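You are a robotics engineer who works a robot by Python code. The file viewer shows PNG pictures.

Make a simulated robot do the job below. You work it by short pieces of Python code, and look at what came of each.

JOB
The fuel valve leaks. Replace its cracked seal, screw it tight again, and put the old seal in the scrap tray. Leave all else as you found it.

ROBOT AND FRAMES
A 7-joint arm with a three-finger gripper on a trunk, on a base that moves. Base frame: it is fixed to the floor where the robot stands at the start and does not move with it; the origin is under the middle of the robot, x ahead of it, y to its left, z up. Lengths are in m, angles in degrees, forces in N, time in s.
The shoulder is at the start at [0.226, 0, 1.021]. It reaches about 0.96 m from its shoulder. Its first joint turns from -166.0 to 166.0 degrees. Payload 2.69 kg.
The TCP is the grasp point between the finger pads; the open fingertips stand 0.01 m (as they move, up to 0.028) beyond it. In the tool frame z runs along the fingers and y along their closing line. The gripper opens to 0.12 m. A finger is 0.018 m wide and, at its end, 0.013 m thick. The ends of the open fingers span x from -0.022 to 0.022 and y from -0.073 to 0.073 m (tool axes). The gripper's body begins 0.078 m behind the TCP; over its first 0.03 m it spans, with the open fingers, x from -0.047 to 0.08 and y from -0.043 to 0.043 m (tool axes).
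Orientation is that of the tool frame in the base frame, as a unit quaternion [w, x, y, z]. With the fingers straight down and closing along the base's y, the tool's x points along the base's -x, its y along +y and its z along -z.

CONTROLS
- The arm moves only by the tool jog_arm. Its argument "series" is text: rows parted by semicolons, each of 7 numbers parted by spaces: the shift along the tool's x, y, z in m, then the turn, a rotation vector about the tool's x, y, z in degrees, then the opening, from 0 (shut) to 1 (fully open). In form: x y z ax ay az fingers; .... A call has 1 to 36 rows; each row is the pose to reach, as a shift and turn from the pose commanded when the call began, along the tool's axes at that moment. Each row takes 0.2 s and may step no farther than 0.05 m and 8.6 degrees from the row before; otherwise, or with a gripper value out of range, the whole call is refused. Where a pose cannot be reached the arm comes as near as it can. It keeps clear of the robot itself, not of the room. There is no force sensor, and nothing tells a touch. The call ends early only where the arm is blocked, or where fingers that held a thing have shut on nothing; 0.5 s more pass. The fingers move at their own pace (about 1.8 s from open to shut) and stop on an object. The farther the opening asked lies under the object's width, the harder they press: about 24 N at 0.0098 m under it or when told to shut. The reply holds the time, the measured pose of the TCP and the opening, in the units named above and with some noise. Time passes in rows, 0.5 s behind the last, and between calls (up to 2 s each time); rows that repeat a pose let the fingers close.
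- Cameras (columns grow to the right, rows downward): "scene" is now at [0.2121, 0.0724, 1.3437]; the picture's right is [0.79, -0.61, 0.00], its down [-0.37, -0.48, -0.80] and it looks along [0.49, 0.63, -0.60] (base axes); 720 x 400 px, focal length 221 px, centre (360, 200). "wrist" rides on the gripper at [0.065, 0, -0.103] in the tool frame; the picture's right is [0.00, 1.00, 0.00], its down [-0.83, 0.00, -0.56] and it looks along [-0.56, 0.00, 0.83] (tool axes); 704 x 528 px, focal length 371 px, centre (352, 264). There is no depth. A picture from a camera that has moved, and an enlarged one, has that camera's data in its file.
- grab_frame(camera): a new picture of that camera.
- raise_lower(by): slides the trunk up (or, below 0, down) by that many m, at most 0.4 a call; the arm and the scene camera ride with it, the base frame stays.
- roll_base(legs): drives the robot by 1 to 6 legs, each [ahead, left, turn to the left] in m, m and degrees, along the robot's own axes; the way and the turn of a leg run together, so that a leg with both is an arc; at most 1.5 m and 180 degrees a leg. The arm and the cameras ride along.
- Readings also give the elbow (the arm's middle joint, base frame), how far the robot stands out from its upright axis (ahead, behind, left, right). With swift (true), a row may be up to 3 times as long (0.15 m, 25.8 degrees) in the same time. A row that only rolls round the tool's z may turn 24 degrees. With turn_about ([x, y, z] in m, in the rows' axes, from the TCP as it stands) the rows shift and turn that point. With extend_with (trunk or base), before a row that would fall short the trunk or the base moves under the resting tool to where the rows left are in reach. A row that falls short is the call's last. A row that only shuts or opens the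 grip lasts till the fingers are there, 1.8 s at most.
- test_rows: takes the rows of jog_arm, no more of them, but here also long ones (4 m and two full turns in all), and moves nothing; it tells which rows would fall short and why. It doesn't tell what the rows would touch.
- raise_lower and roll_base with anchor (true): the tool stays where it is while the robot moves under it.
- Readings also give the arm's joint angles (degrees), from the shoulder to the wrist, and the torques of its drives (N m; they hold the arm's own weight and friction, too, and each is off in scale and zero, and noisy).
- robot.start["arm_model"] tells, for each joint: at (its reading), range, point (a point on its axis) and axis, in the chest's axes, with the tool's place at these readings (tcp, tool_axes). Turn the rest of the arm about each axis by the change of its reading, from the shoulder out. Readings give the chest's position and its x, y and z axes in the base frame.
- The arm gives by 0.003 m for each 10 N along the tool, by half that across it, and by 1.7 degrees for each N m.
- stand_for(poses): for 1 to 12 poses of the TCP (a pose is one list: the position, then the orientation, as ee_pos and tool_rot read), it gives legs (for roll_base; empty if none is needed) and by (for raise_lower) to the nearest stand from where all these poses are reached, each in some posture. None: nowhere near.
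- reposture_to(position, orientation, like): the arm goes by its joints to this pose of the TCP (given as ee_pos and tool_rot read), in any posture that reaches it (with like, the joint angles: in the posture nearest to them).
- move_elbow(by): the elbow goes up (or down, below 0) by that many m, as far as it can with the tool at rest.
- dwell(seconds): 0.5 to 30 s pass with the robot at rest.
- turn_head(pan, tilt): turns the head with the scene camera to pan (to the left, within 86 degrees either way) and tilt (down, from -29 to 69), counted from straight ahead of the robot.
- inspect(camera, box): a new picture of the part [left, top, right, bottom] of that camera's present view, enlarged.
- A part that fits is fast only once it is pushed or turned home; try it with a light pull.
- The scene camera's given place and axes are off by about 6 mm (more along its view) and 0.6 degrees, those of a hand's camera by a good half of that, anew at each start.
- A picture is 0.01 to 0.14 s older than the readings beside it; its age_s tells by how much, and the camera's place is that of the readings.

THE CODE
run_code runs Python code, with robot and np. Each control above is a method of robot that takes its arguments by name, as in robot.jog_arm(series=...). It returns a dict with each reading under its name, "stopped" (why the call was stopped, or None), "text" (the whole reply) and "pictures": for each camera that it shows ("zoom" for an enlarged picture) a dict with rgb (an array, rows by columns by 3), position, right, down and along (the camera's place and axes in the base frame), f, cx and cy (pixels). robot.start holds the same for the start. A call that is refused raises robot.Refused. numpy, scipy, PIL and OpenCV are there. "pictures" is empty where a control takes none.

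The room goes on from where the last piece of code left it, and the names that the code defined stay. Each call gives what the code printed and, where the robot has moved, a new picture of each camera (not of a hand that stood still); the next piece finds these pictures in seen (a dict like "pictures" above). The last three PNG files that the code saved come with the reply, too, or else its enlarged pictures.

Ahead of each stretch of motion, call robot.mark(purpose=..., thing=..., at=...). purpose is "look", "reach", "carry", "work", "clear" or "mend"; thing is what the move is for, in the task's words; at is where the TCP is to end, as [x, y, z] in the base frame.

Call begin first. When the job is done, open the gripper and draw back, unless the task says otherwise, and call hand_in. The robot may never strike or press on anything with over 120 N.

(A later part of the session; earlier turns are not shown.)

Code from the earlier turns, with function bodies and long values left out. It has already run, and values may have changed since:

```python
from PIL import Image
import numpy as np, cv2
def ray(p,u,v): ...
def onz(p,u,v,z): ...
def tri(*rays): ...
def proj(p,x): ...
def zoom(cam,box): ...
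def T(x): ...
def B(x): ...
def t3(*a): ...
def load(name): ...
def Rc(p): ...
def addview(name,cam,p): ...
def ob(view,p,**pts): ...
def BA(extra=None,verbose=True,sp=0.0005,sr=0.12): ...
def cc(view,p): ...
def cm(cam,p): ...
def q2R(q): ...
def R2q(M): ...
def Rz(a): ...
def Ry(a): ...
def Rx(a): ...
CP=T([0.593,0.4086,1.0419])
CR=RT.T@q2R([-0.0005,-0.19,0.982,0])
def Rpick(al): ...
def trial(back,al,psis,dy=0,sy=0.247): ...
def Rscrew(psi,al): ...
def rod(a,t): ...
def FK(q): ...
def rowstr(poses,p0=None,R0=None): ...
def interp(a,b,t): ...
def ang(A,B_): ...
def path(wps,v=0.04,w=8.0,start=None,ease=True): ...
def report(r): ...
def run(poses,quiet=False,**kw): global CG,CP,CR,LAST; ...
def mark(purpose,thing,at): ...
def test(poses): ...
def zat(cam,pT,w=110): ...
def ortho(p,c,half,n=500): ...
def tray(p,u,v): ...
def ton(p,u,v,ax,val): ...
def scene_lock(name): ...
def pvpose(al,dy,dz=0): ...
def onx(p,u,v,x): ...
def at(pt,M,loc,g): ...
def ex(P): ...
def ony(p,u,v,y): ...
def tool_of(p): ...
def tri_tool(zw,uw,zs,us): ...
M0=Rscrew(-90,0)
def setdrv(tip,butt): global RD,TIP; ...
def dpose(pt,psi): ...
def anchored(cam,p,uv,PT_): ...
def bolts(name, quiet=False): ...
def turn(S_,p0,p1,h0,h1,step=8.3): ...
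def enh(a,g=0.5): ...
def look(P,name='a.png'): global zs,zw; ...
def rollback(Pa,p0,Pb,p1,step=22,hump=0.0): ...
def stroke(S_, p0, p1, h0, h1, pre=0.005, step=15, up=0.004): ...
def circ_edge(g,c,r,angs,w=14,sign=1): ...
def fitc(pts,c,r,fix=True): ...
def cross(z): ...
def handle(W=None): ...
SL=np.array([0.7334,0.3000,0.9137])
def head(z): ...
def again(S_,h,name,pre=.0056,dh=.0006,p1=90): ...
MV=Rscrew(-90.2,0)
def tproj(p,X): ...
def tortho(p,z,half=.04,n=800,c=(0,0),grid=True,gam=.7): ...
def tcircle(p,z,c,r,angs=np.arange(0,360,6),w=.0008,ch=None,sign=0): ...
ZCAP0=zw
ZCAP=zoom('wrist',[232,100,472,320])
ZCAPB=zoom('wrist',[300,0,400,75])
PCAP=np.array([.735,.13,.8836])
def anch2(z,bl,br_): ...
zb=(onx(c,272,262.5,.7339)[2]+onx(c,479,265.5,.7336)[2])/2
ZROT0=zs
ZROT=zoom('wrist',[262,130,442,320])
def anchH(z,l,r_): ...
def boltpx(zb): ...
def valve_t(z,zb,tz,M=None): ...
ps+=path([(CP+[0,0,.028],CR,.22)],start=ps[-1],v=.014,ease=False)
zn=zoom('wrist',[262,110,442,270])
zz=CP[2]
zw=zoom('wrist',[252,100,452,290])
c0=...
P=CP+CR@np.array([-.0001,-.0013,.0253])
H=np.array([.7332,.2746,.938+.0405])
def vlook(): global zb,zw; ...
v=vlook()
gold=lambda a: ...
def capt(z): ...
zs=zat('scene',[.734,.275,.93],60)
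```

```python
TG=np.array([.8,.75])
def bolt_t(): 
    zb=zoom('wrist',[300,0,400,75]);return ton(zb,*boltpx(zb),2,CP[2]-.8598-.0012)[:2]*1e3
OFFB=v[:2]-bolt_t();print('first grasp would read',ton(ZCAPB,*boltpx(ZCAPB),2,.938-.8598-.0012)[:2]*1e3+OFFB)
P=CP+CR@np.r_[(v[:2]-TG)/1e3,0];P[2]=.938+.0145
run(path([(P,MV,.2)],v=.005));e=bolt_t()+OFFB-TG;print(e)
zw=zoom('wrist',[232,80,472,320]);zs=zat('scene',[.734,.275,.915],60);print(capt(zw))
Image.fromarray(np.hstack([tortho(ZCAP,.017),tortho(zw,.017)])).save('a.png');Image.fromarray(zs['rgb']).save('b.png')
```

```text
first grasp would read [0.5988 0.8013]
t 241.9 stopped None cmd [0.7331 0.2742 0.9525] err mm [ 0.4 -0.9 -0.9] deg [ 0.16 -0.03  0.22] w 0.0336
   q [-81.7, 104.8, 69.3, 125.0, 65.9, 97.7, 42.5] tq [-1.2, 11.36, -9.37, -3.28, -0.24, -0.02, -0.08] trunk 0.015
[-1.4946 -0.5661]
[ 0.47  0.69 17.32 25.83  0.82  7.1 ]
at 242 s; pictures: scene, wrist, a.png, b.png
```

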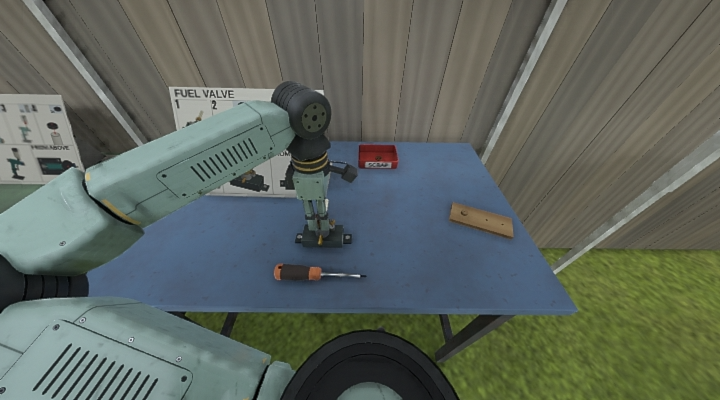

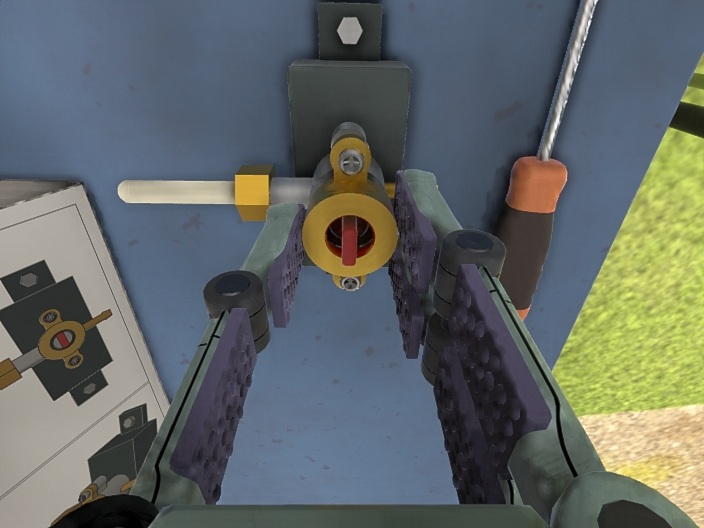

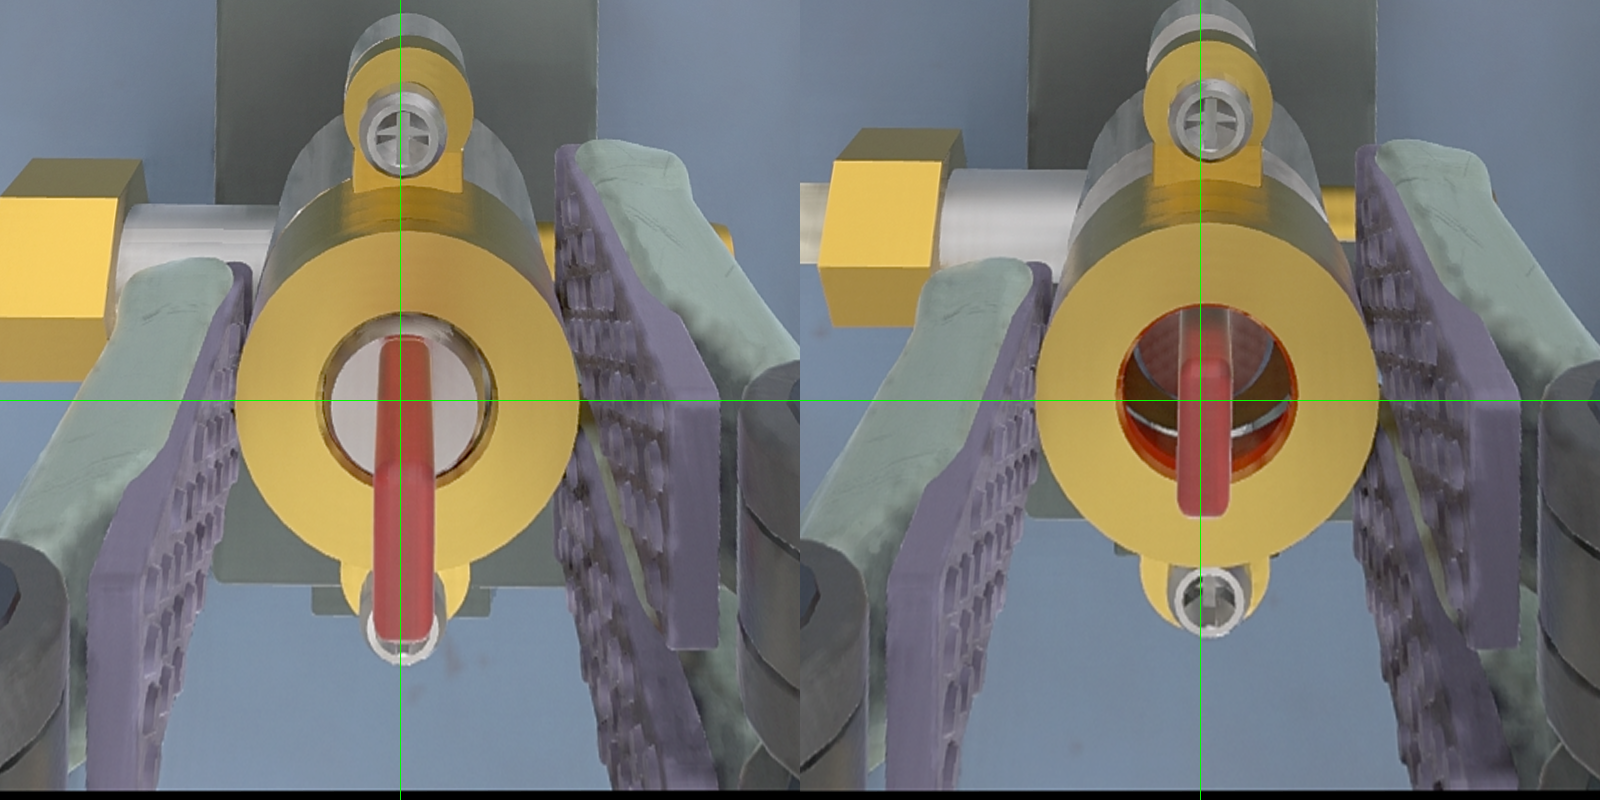

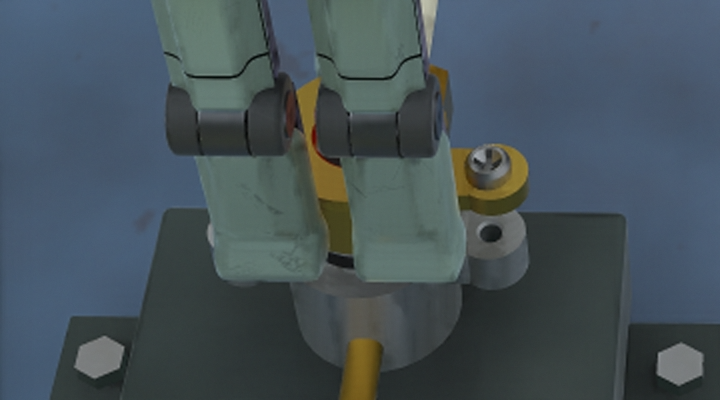

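```python
TG=np.array([.9,.75])
P=CP+CR@np.array([-.00135,-.00045,0])
run([(P+[0,0,-h],MV,.2) for h in(0.0003,.0015)]);e=bolt_t()+OFFB-TG;print(e)
if np.abs(e).max()<.7:
    P=CP+CR@np.r_[.7*e/1e3,0]
    run([(P+[0,0,-h],MV,.2) for h in(.001,.003,.005,.007)]);e=bolt_t()+OFFB-TG;print(e)
zw=zoom('wrist',[232,80,472,320]);zs=zat('scene',[.734,.275,.915],60);print(capt(zw))
Image.fromarray(np.hstack([tortho(load('369_zoom'),.017),tortho(zw,.017)])).save('a.png');Image.fromarray(zs['rgb']).save('b.png')
```

```text
t 242.8 stopped None cmd [0.7336 0.2756 0.951 ] err mm [ 0.2 -0.4  1.3] deg [0.1  0.06 0.22] w 0.0336
   q [-81.7, 104.7, 69.6, 124.8, 66.1, 97.7, 42.7] tq [-2.15, 11.41, -9.92, -3.16, -0.06, -0.01, -0.09] trunk 0.015
[-0.6666  0.4561]
t 243.9 stopped None cmd [0.7333 0.2761 0.944 ] err mm [ 1.  -0.2 -0.4] deg [0.   0.   0.06] w 0.0336
   q [-81.9, 104.1, 70.4, 125.5, 67.0, 97.1, 42.6] tq [-2.33, 11.11, -9.66, -3.03, -0.06, 0.01, -0.09] trunk 0.015
[ 0.2634 -0.4027]
[ 0.43  0.68 17.33 25.82  0.81  7.13]
at 244 s; pictures: scene, wrist, a.png, b.png
```

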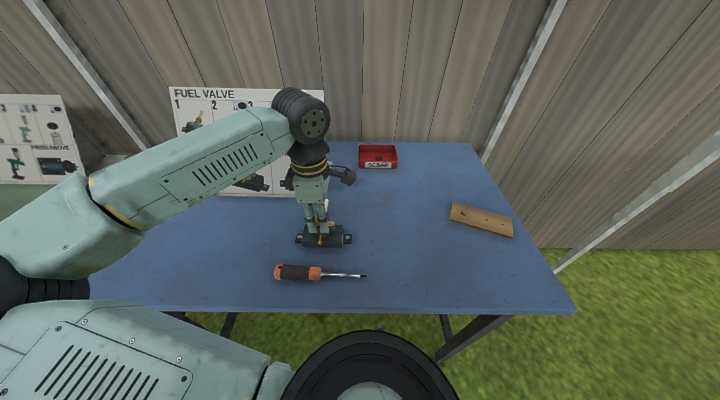

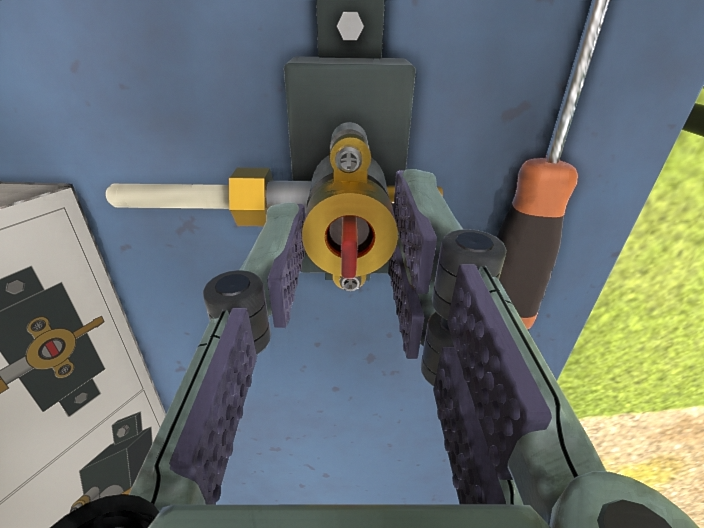

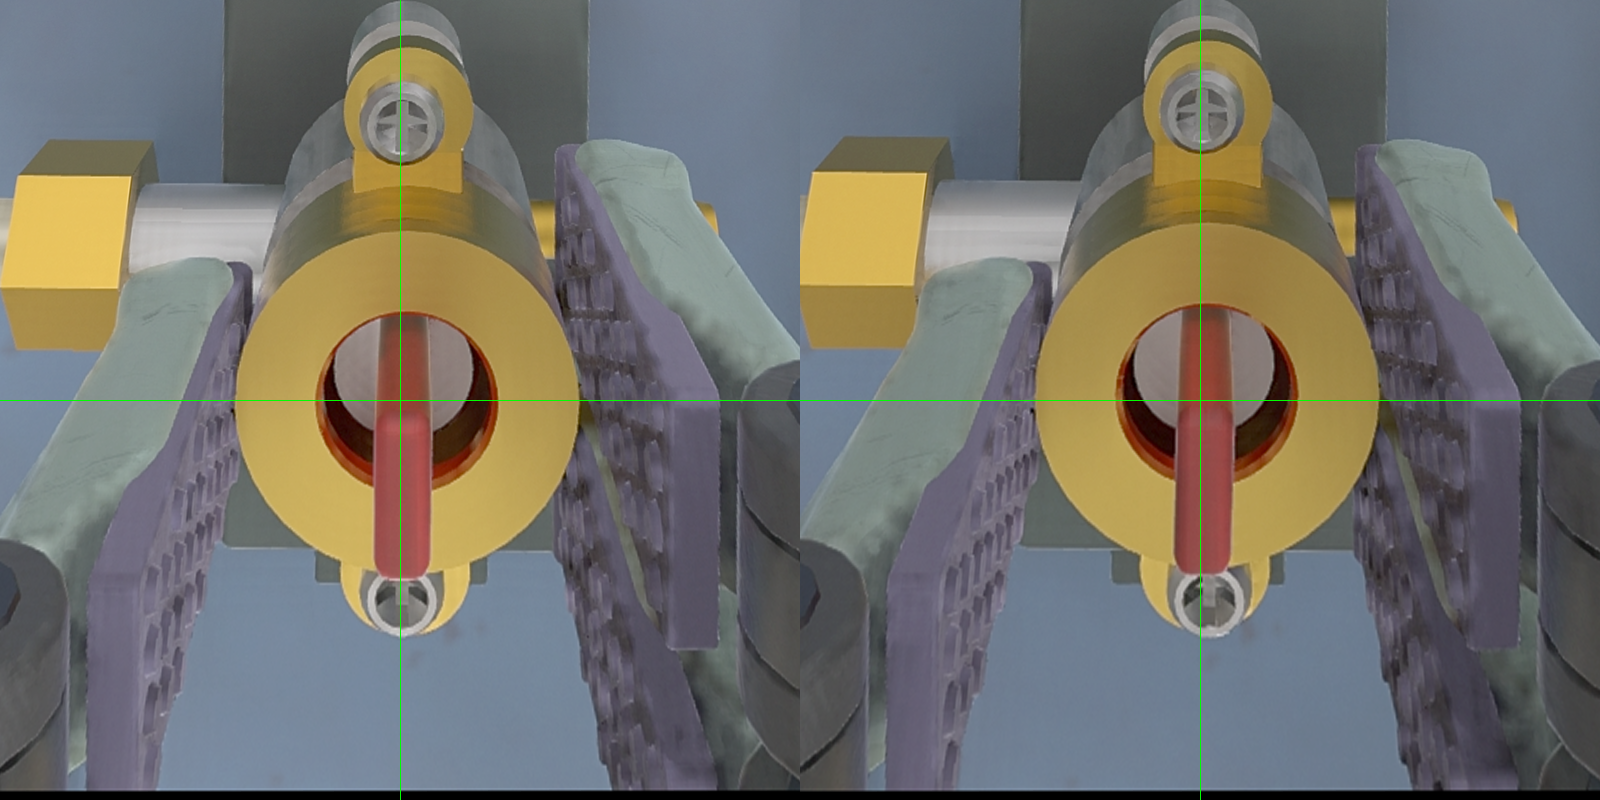

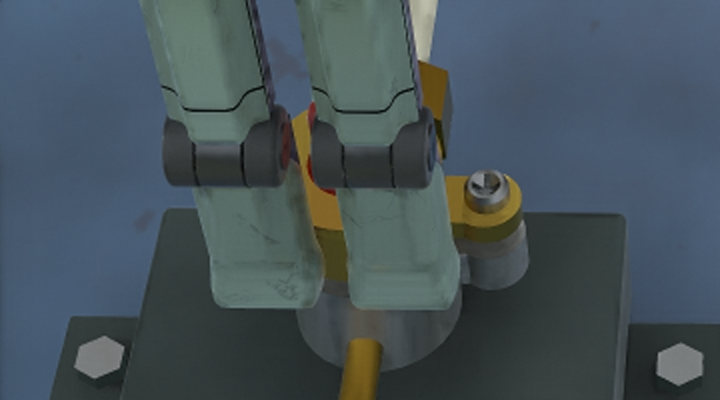

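```python
P=CP+CR@np.array([0,-.0003,0]);mark('work','valve cap',P-[0,0,.0065])
run([(P+[0,0,-h],MV,.2) for h in(.001,.0025,.004,.0055,.0065)]);e=bolt_t()+OFFB-TG;print(e)
zw=zoom('wrist',[232,80,472,320]);zs=zat('scene',[.734,.275,.915],60);print(capt(zw))
Image.fromarray(np.hstack([tortho(ZCAP,.017),tortho(zw,.017,c=(.0007,0))])).save('a.png');Image.fromarray(zs['rgb']).save('b.png')
```

```text
t 245.4 stopped None cmd [0.7336 0.2761 0.9375] err mm [-0.3  0.1 -0.3] deg [-0.16  0.03  0.22] w 0.0336
   q [-81.9, 103.7, 71.1, 125.8, 67.7, 96.7, 42.6] tq [-2.19, 11.03, -9.31, -2.58, -0.25, 0.09, 0.02] trunk 0.015
[0.4682 0.4865]
[ 0.41  0.69 17.33 25.79  0.84  7.1 ]
at 245 s; pictures: scene, wrist, a.png, b.png
```

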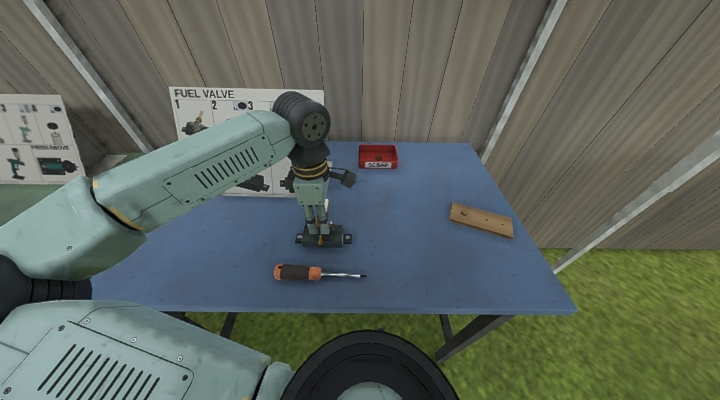

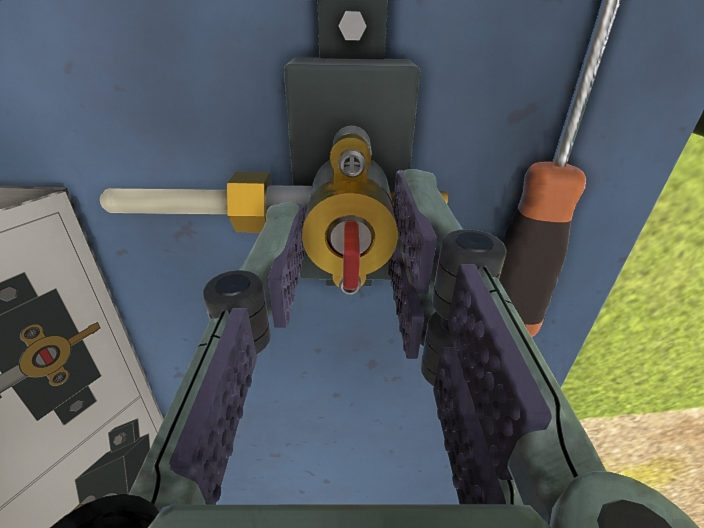

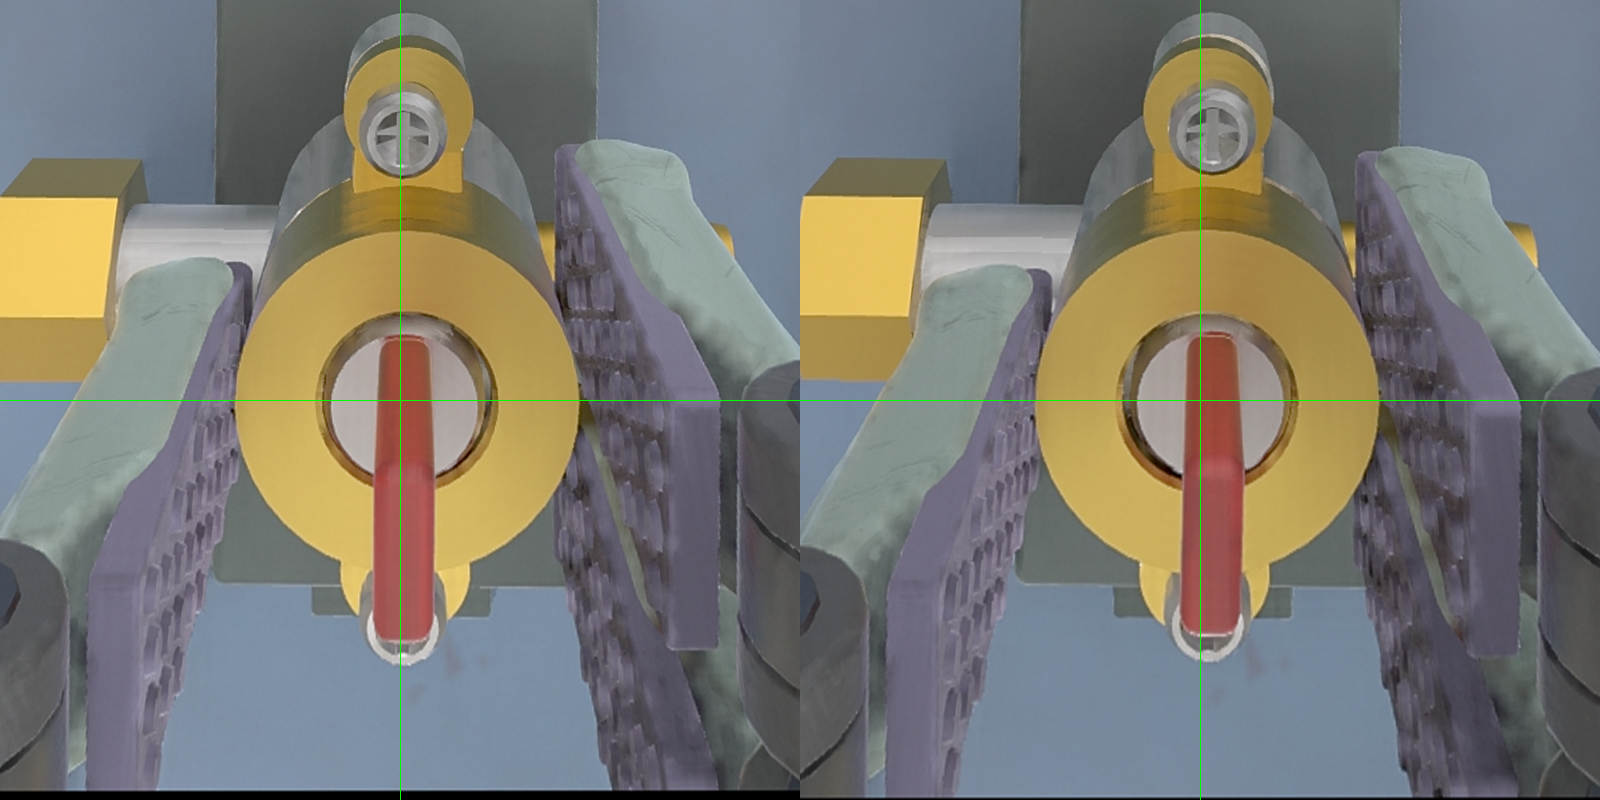

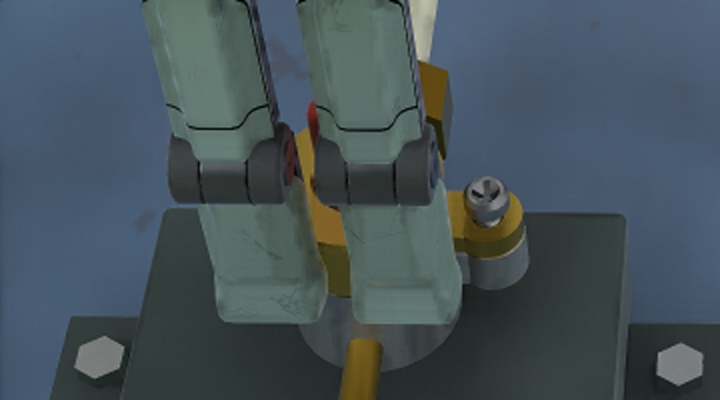

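```python
P=CP+CR@np.array([.00015,.0003,0]);mark('clear','valve cap',P+[0,0,.045])
ps=[(P,MV,.2),(P,MV,.40)];ps+=path([(P+[0,0,.045],MV,.42)],start=ps[-1],v=.015,ease=False);run(ps)
zw=zoom('wrist',[262,90,442,260]);zs=zat('scene',[.734,.275,.915],54);zd=zat('scene',[.63,.27,.86],110);W=robot.grab_frame(camera='wrist')['pictures']['wrist']
Image.fromarray(np.hstack([tortho(ZCAP0,.041,c=(-.0012,.0011)),tortho(zw,CP[2]-.921,c=(.0005,.0007))])).save('a.png');Image.fromarray(np.vstack([zs['rgb'],zd['rgb']])).save('b.png')
```

```text
t 247.2 stopped None cmd [0.7333 0.2759 0.9825] err mm [ 0.1 -0.6 -0.7] deg [-0.25 -0.03  0.22] w 0.0504
   q [-81.5, 106.6, 66.0, 122.2, 62.8, 100.2, 43.4] tq [-1.46, 11.26, -9.19, -3.72, -0.04, 0.09, -0.04] trunk 0.015
at 247 s; pictures: scene, wrist, a.png, b.png
```

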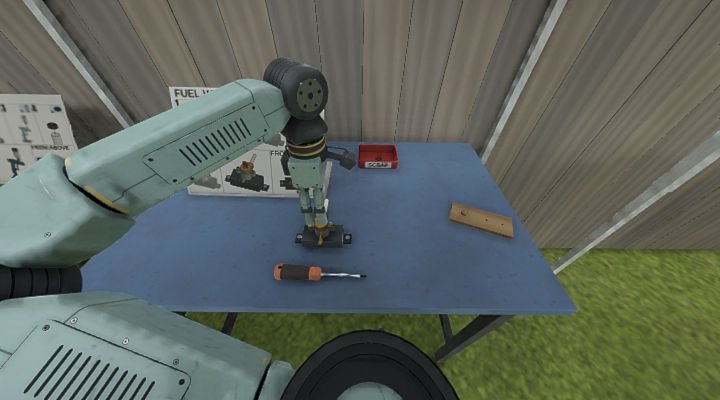

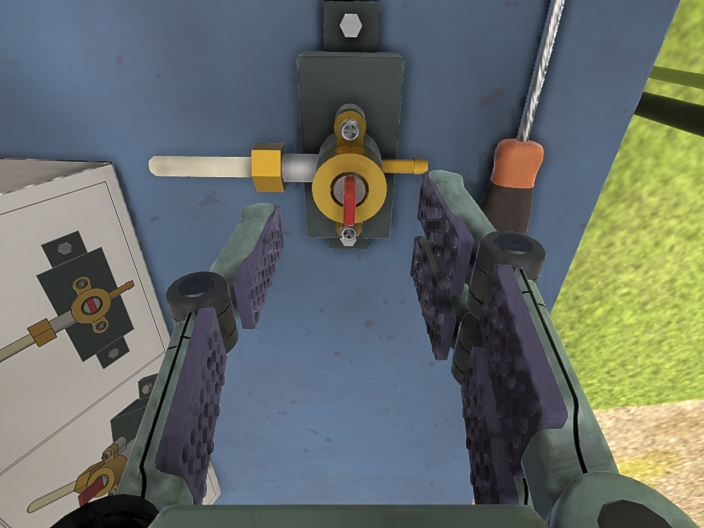

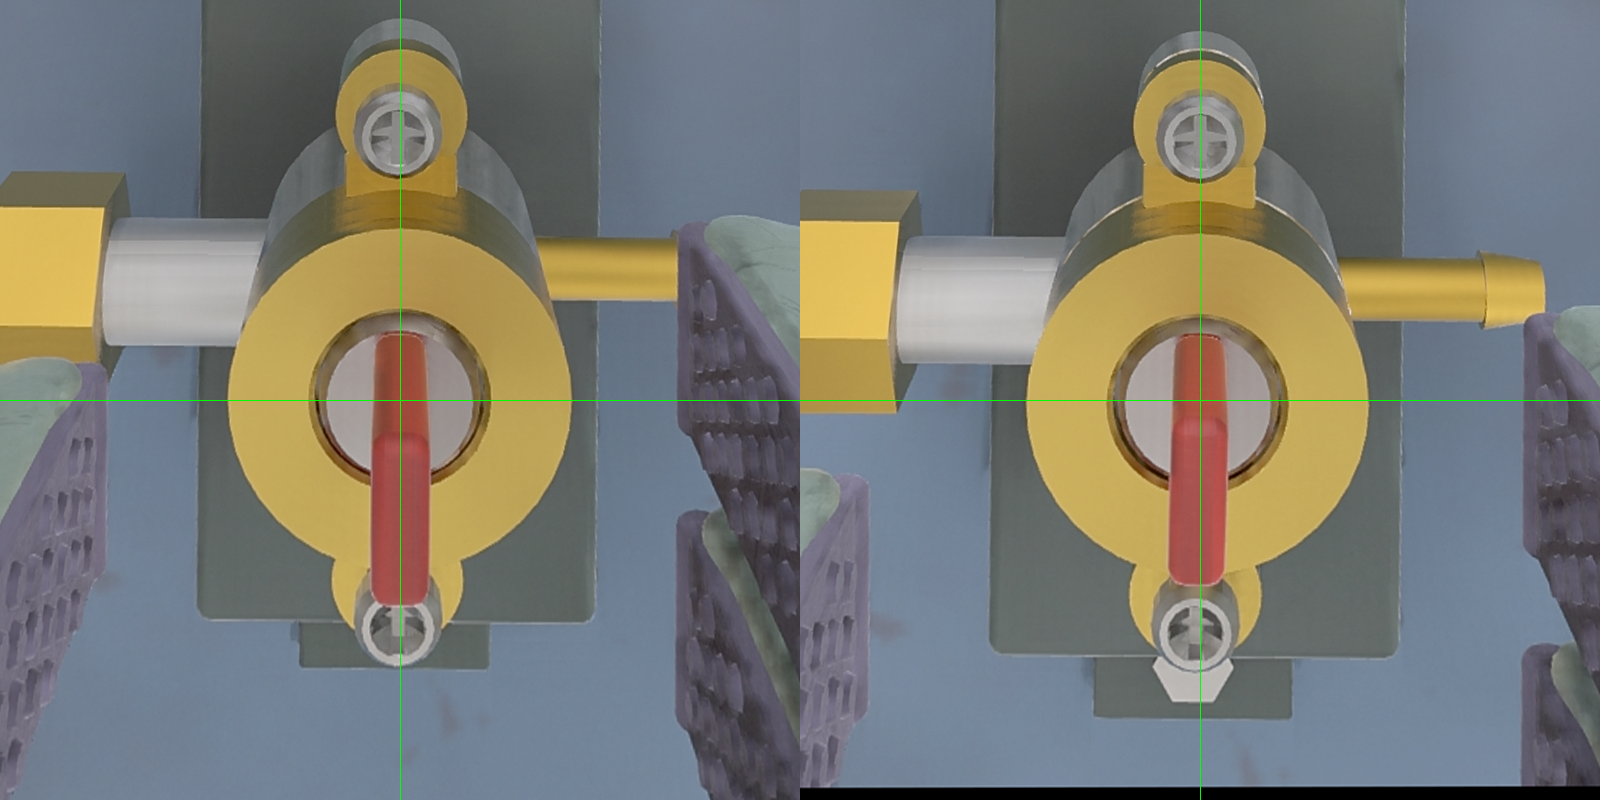

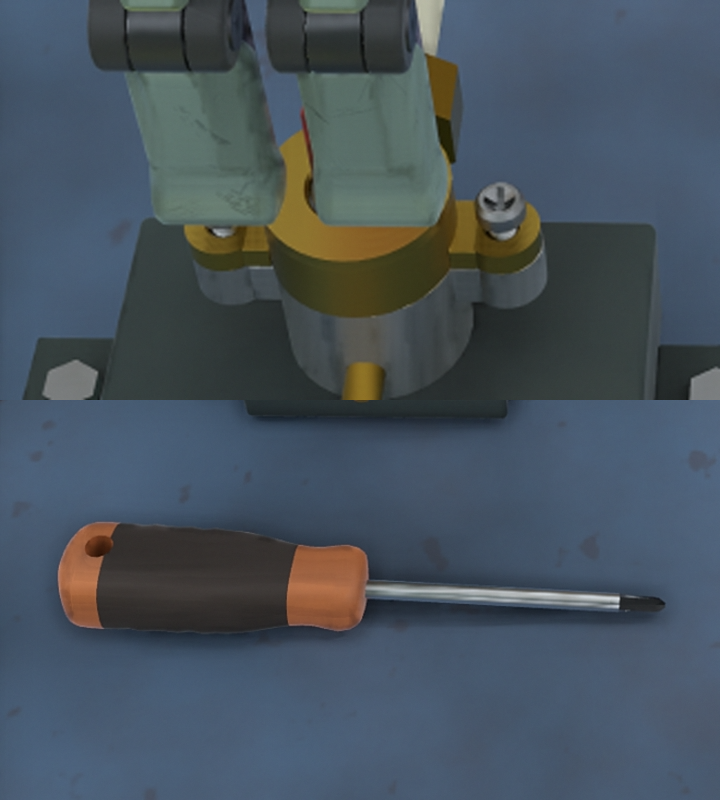

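```python
c=cm('scene',zd);tp=T(onz(c,666,204,.8535));bt=T(onz(c,95,175,.8695));cl=T(onz(c,345,187,.8625));print(tp,bt,cl)
c=cm('wrist',W);print(T(onz(c,519,155,.8625)))
yaw=np.degrees(np.arctan2(tp[1]-bt[1],tp[0]-bt[0]));xg=cl[0]+(bt[0]-cl[0])*.4;print(yaw,xg)
MG=Rscrew(yaw,73);G=at([xg,tp[1]+.148,.8521],MG,[-.022,0,.027],.42)
ps=path([([.68,.30,.985],Rscrew(-90,25),.42),(G[0]+[0,.008,.05],Rscrew(yaw,68),.42),(G[0]+[0,0,.02],MG,.42)],v=.03,w=8);ps+=path([G],start=ps[-1],v=.007)
if 'every' in test(ps):
    mark('reach','screwdriver',G[0]);r=run(ps);print(T(r['elbow']))
    z1=zat('scene',[.63,.28,.88],130);z3_=zoom('wrist',[200,20,500,420])
```

```text
[0.6316 0.165  0.8535] [0.6324 0.359  0.8695] [0.6324 0.2753 0.8625]
[0.6326 0.2767 0.8625]
-90.25320678292765 0.6323881020131579
every row is in reach
t 250.7 stopped None cmd [0.6325 0.3324 0.881 ] err mm [ 0.4 -0.1  0.2] deg [-0.   -0.19  0.29] w 0.0504
   q [-113.1, 59.0, 79.4, 112.7, 39.7, 103.2, 72.8] tq [-2.22, 11.08, -8.54, 3.51, -1.58, -0.39, -0.03] trunk 0.015
[0.2938 0.4761 0.8415]
at 251 s; pictures: scene, wrist, 528_zoom.png, 529_zoom.png
```

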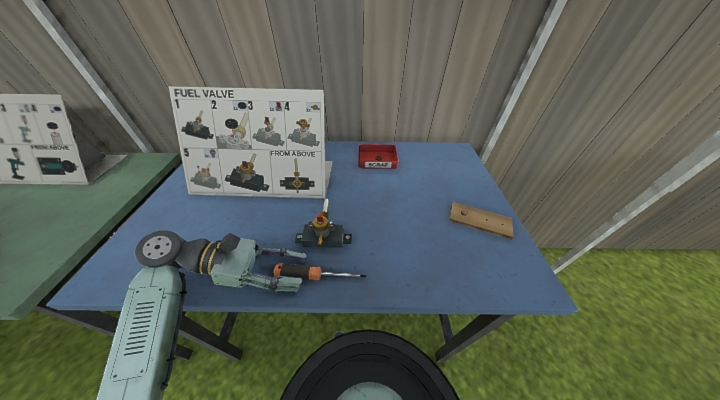

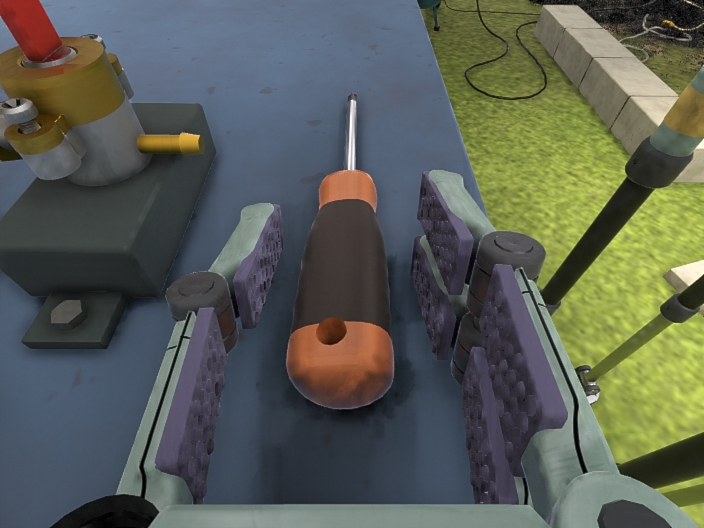

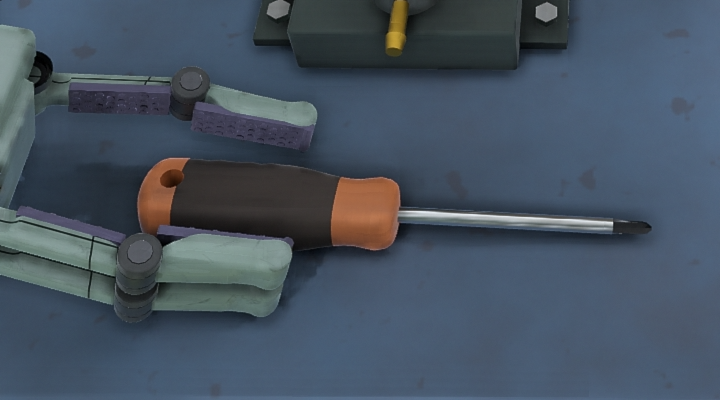

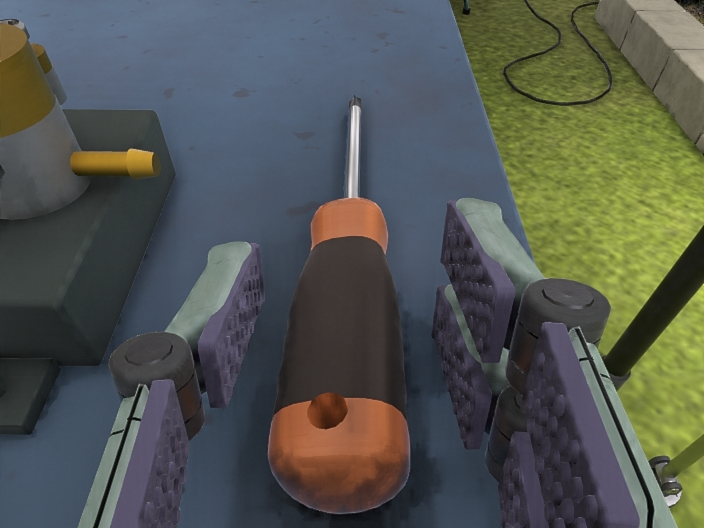

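```python
b=at([xg+.0006,tp[1]+.148,.8515],Rscrew(yaw-1,73),[-.022,0,.027],.38)
r=run([b,(b[0],b[1],0)])
z1=zat('scene',[.63,.28,.88],130);z3_=zoom('wrist',[200,20,500,420]);print(handle())
```

```text
t 251.6 stopped None cmd [0.6334 0.3324 0.8804] err mm [ 1.5  1.5 -0.1] deg [-0.09 -0.18  0.17] w 0.0331
   q [-112.2, 59.1, 79.3, 112.0, 39.5, 103.8, 73.2] tq [-1.95, 11.44, -8.66, 3.4, -1.37, -0.28, -0.09] trunk 0.015
[(320.0, 376.5, 168.5, 205.75), (295.5, 398.5, 314.25, 400.25)]
at 252 s; pictures: scene, wrist, 533_zoom.png, 534_zoom.png
```

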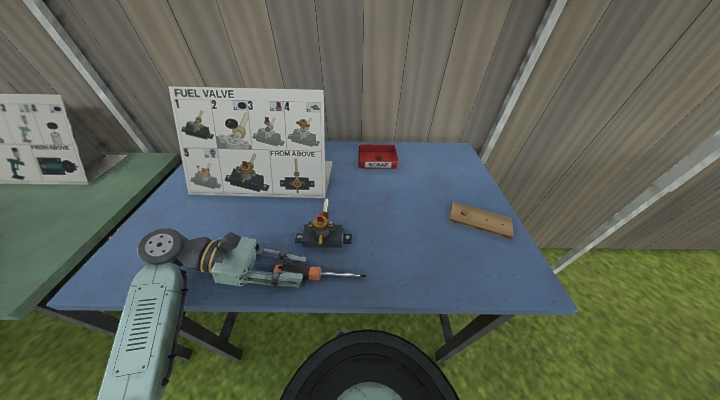

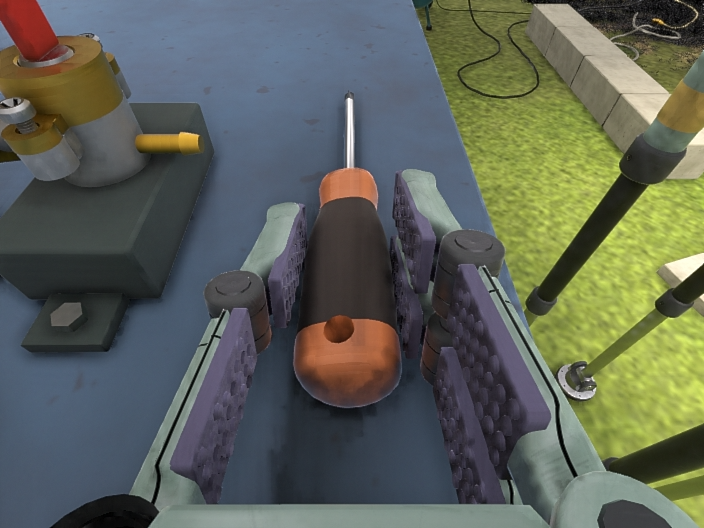

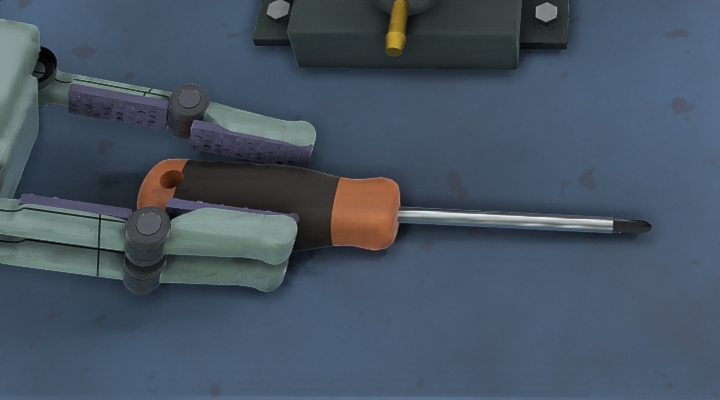

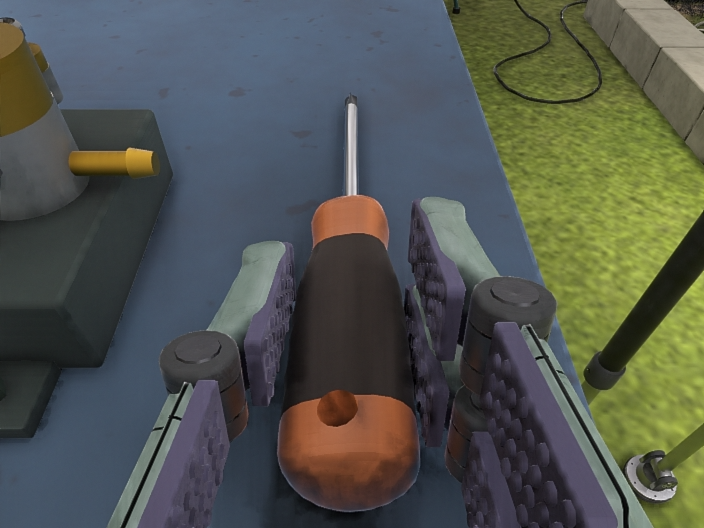

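```python
t_=tri_tool(z3_,(351,97),z1,(651,227));print(t_);print(tri_tool(z3_,(348.5,445),z1,(166,198)))
TIP=t_[0];assert abs(TIP[2]-.169)<.004 and .015<TIP[0]<.028
wp=[(CP+[0,0.005,.035],Rscrew(-91,70),0),at([.645,.28,.89],Rscrew(-90,30),TIP,0),at([.68,.338,.882],Rscrew(-90,8),TIP,0),at([.7205,.333,.869],M0,TIP,0)]
ps=path(wp,v=0.035,w=7)
ps+=path([([ps[-1][0][0],.3255,ps[-1][0][2]+.003],M0,0)],start=ps[-1],v=0.008)
if 'every' in test(ps):
    mark('work','screwdriver',ps[-1][0]);r=run(ps)
    z1=zat('scene',[.72,.31,.93],130);z3_=zoom('wrist',[200,60,500,420]);za=zoom('wrist',[260,0,400,160]);print(handle())
```

```text
(array([0.024 , 0.    , 0.1675]), array([0.6305, 0.1657, 0.8554]), np.float64(0.0002))
(array([-0.0175,  0.0002, -0.023 ]), array([0.634, 0.36 , 0.871]), np.float64(0.0004))
every row is in reach
t 255.7 stopped None cmd [0.7205 0.3255 1.0395] err mm [-2.1  0.1 -0.2] deg [ 0.06 -0.09 -0.14] w 0.033
   q [-89.5, 112.2, 61.7, 115.7, 57.1, 103.3, 54.3] tq [-1.63, 10.74, -9.72, -4.47, -0.49, -0.3, -0.03] trunk 0.015
[(320.5, 374.5, 183.0, 211.25), (294.75, 405.5, 298.5, 400.75)]
at 256 s; pictures: scene, wrist, 540_zoom.png, 541_zoom.png, 542_zoom.png
```

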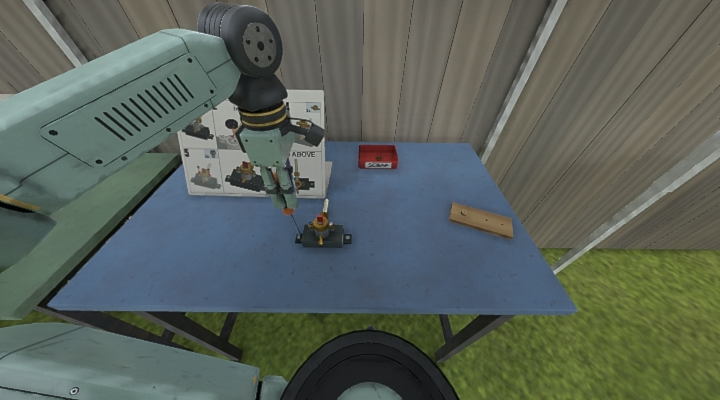

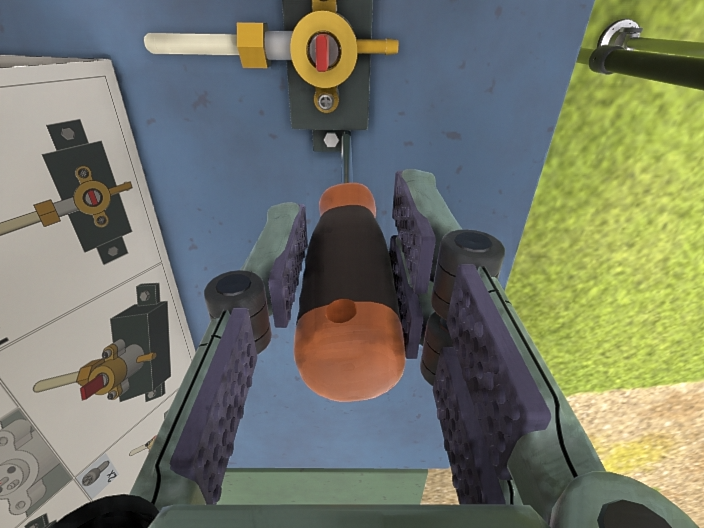

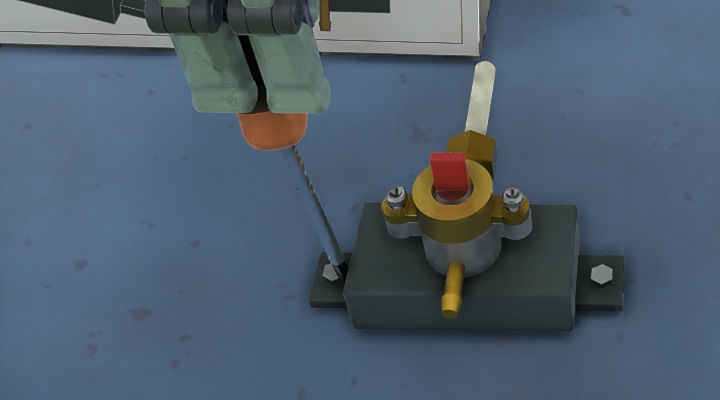

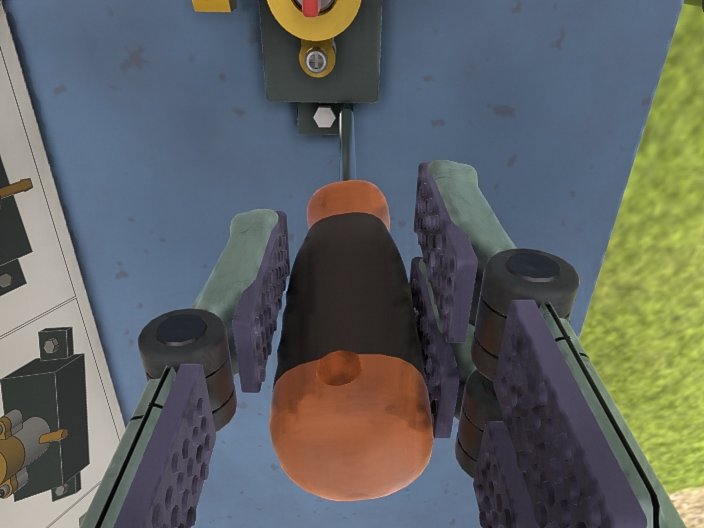

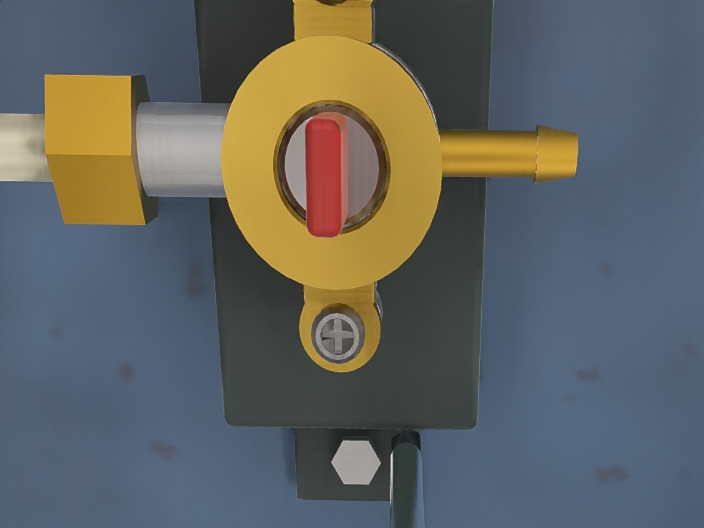

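```python
setdrv([-0.0008,-0.0018,0.173],[-0.0149,0.0006,-0.022])
ps=path([(CP+[0,.005,.008],CR,0),dpose([.722,.331,.905],-60),dpose([.727,.322,.926],0),dpose(SL+[0,0.003,.013],68),dpose(SL+[0,0,.0085],81)],v=0.02,w=16)
print(np.array([p+M@TIP for p,M,g in ps]))
if 'every' in test(ps):
    mark('carry','screwdriver to the left screw',ps[-1][0]);r=run(ps,swift=True);look(SL);print(head(zw),cross(zw),handle())
```

```text
[[0.7223 0.3313 0.8746]
 [0.7229 0.3317 0.8898]
 [0.722  0.331  0.9051]
 [0.7222 0.3294 0.9105]
 [0.723  0.3272 0.9158]
 [0.7247 0.3246 0.9212]
 [0.727  0.3215 0.926 ]
 [0.7271 0.3165 0.9262]
 [0.7282 0.3117 0.9263]
 [0.73   0.3075 0.9265]
 [0.7324 0.304  0.9266]
 [0.7334 0.3013 0.9243]
 [0.7334 0.3    0.9222]]
every row is in reach
t 258.9 stopped None cmd [0.7352 0.3132 1.0947] err mm [-0.  -0.8 -0.4] deg [-0.27  0.02  0.08] w 0.033
   q [-83.7, 112.5, 57.3, 106.2, 53.1, 109.4, -118.2] tq [-1.42, 12.19, -9.18, -4.36, -0.26, 0.04, -0.05] trunk 0.015
[387.5 169.5 389.  232.4  62.9] -11.8 [(320.0, 374.0, 168.75, 213.5), (294.5, 405.25, 298.25, 400.5)]
at 259 s; pictures: scene, wrist, a.png
```

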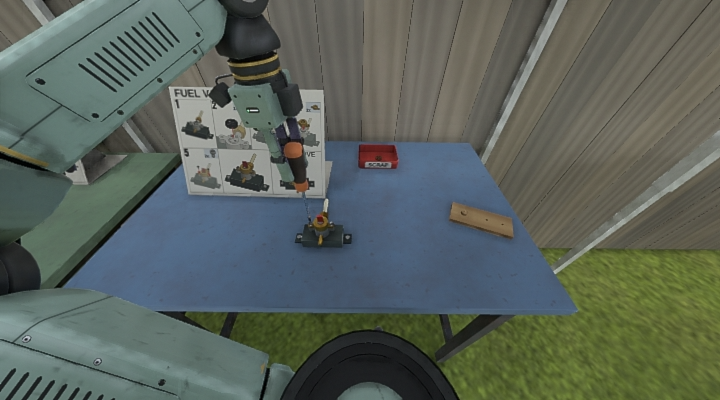

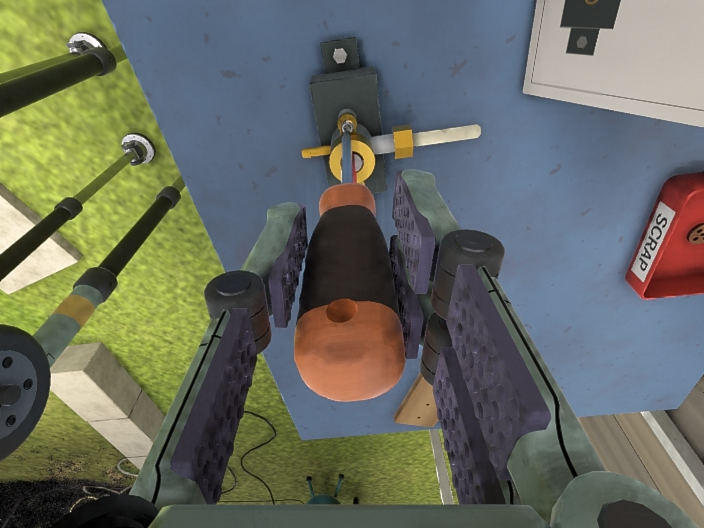

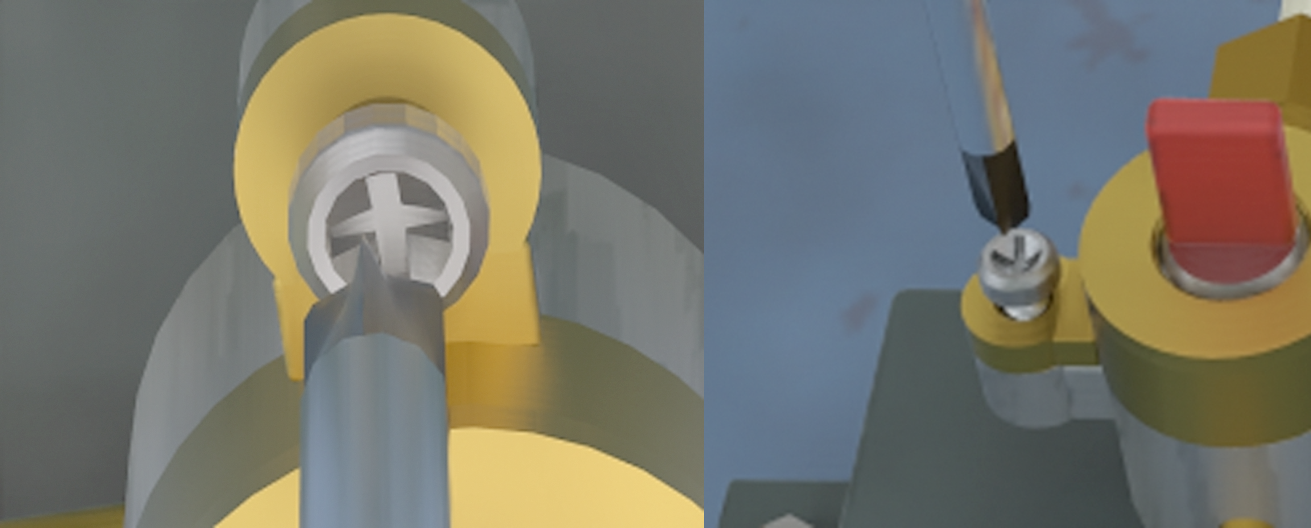

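```python
setdrv([-0.0011,-0.0023,0.1733],[-0.0149,0.0006,-0.022])
ps=stroke(SL,82,-191,.004,.0034,pre=.0053,step=13,up=.0045)
mark('work','left screw',ps[-1][0]);run(ps,swift=True);look(SL);print(head(zw),cross(zw),handle())
```

```text
t 264.6 stopped None cmd [0.7203 0.3023 1.0944] err mm [-0.4  0.3 -1.9] deg [0.07 0.15 0.21] w 0.033
   q [-83.9, 110.3, 52.2, 112.8, 56.9, 110.5, 148.4] tq [-1.38, 11.89, -8.72, -4.58, -0.06, 0.07, -0.03] trunk 0.015
[349.6 204.9 345.7 257.5  52.7] -18.8 [(320.25, 374.25, 183.75, 213.75), (280.0, 405.5, 297.5, 401.0)]
at 265 s; pictures: scene, wrist, a.png
```

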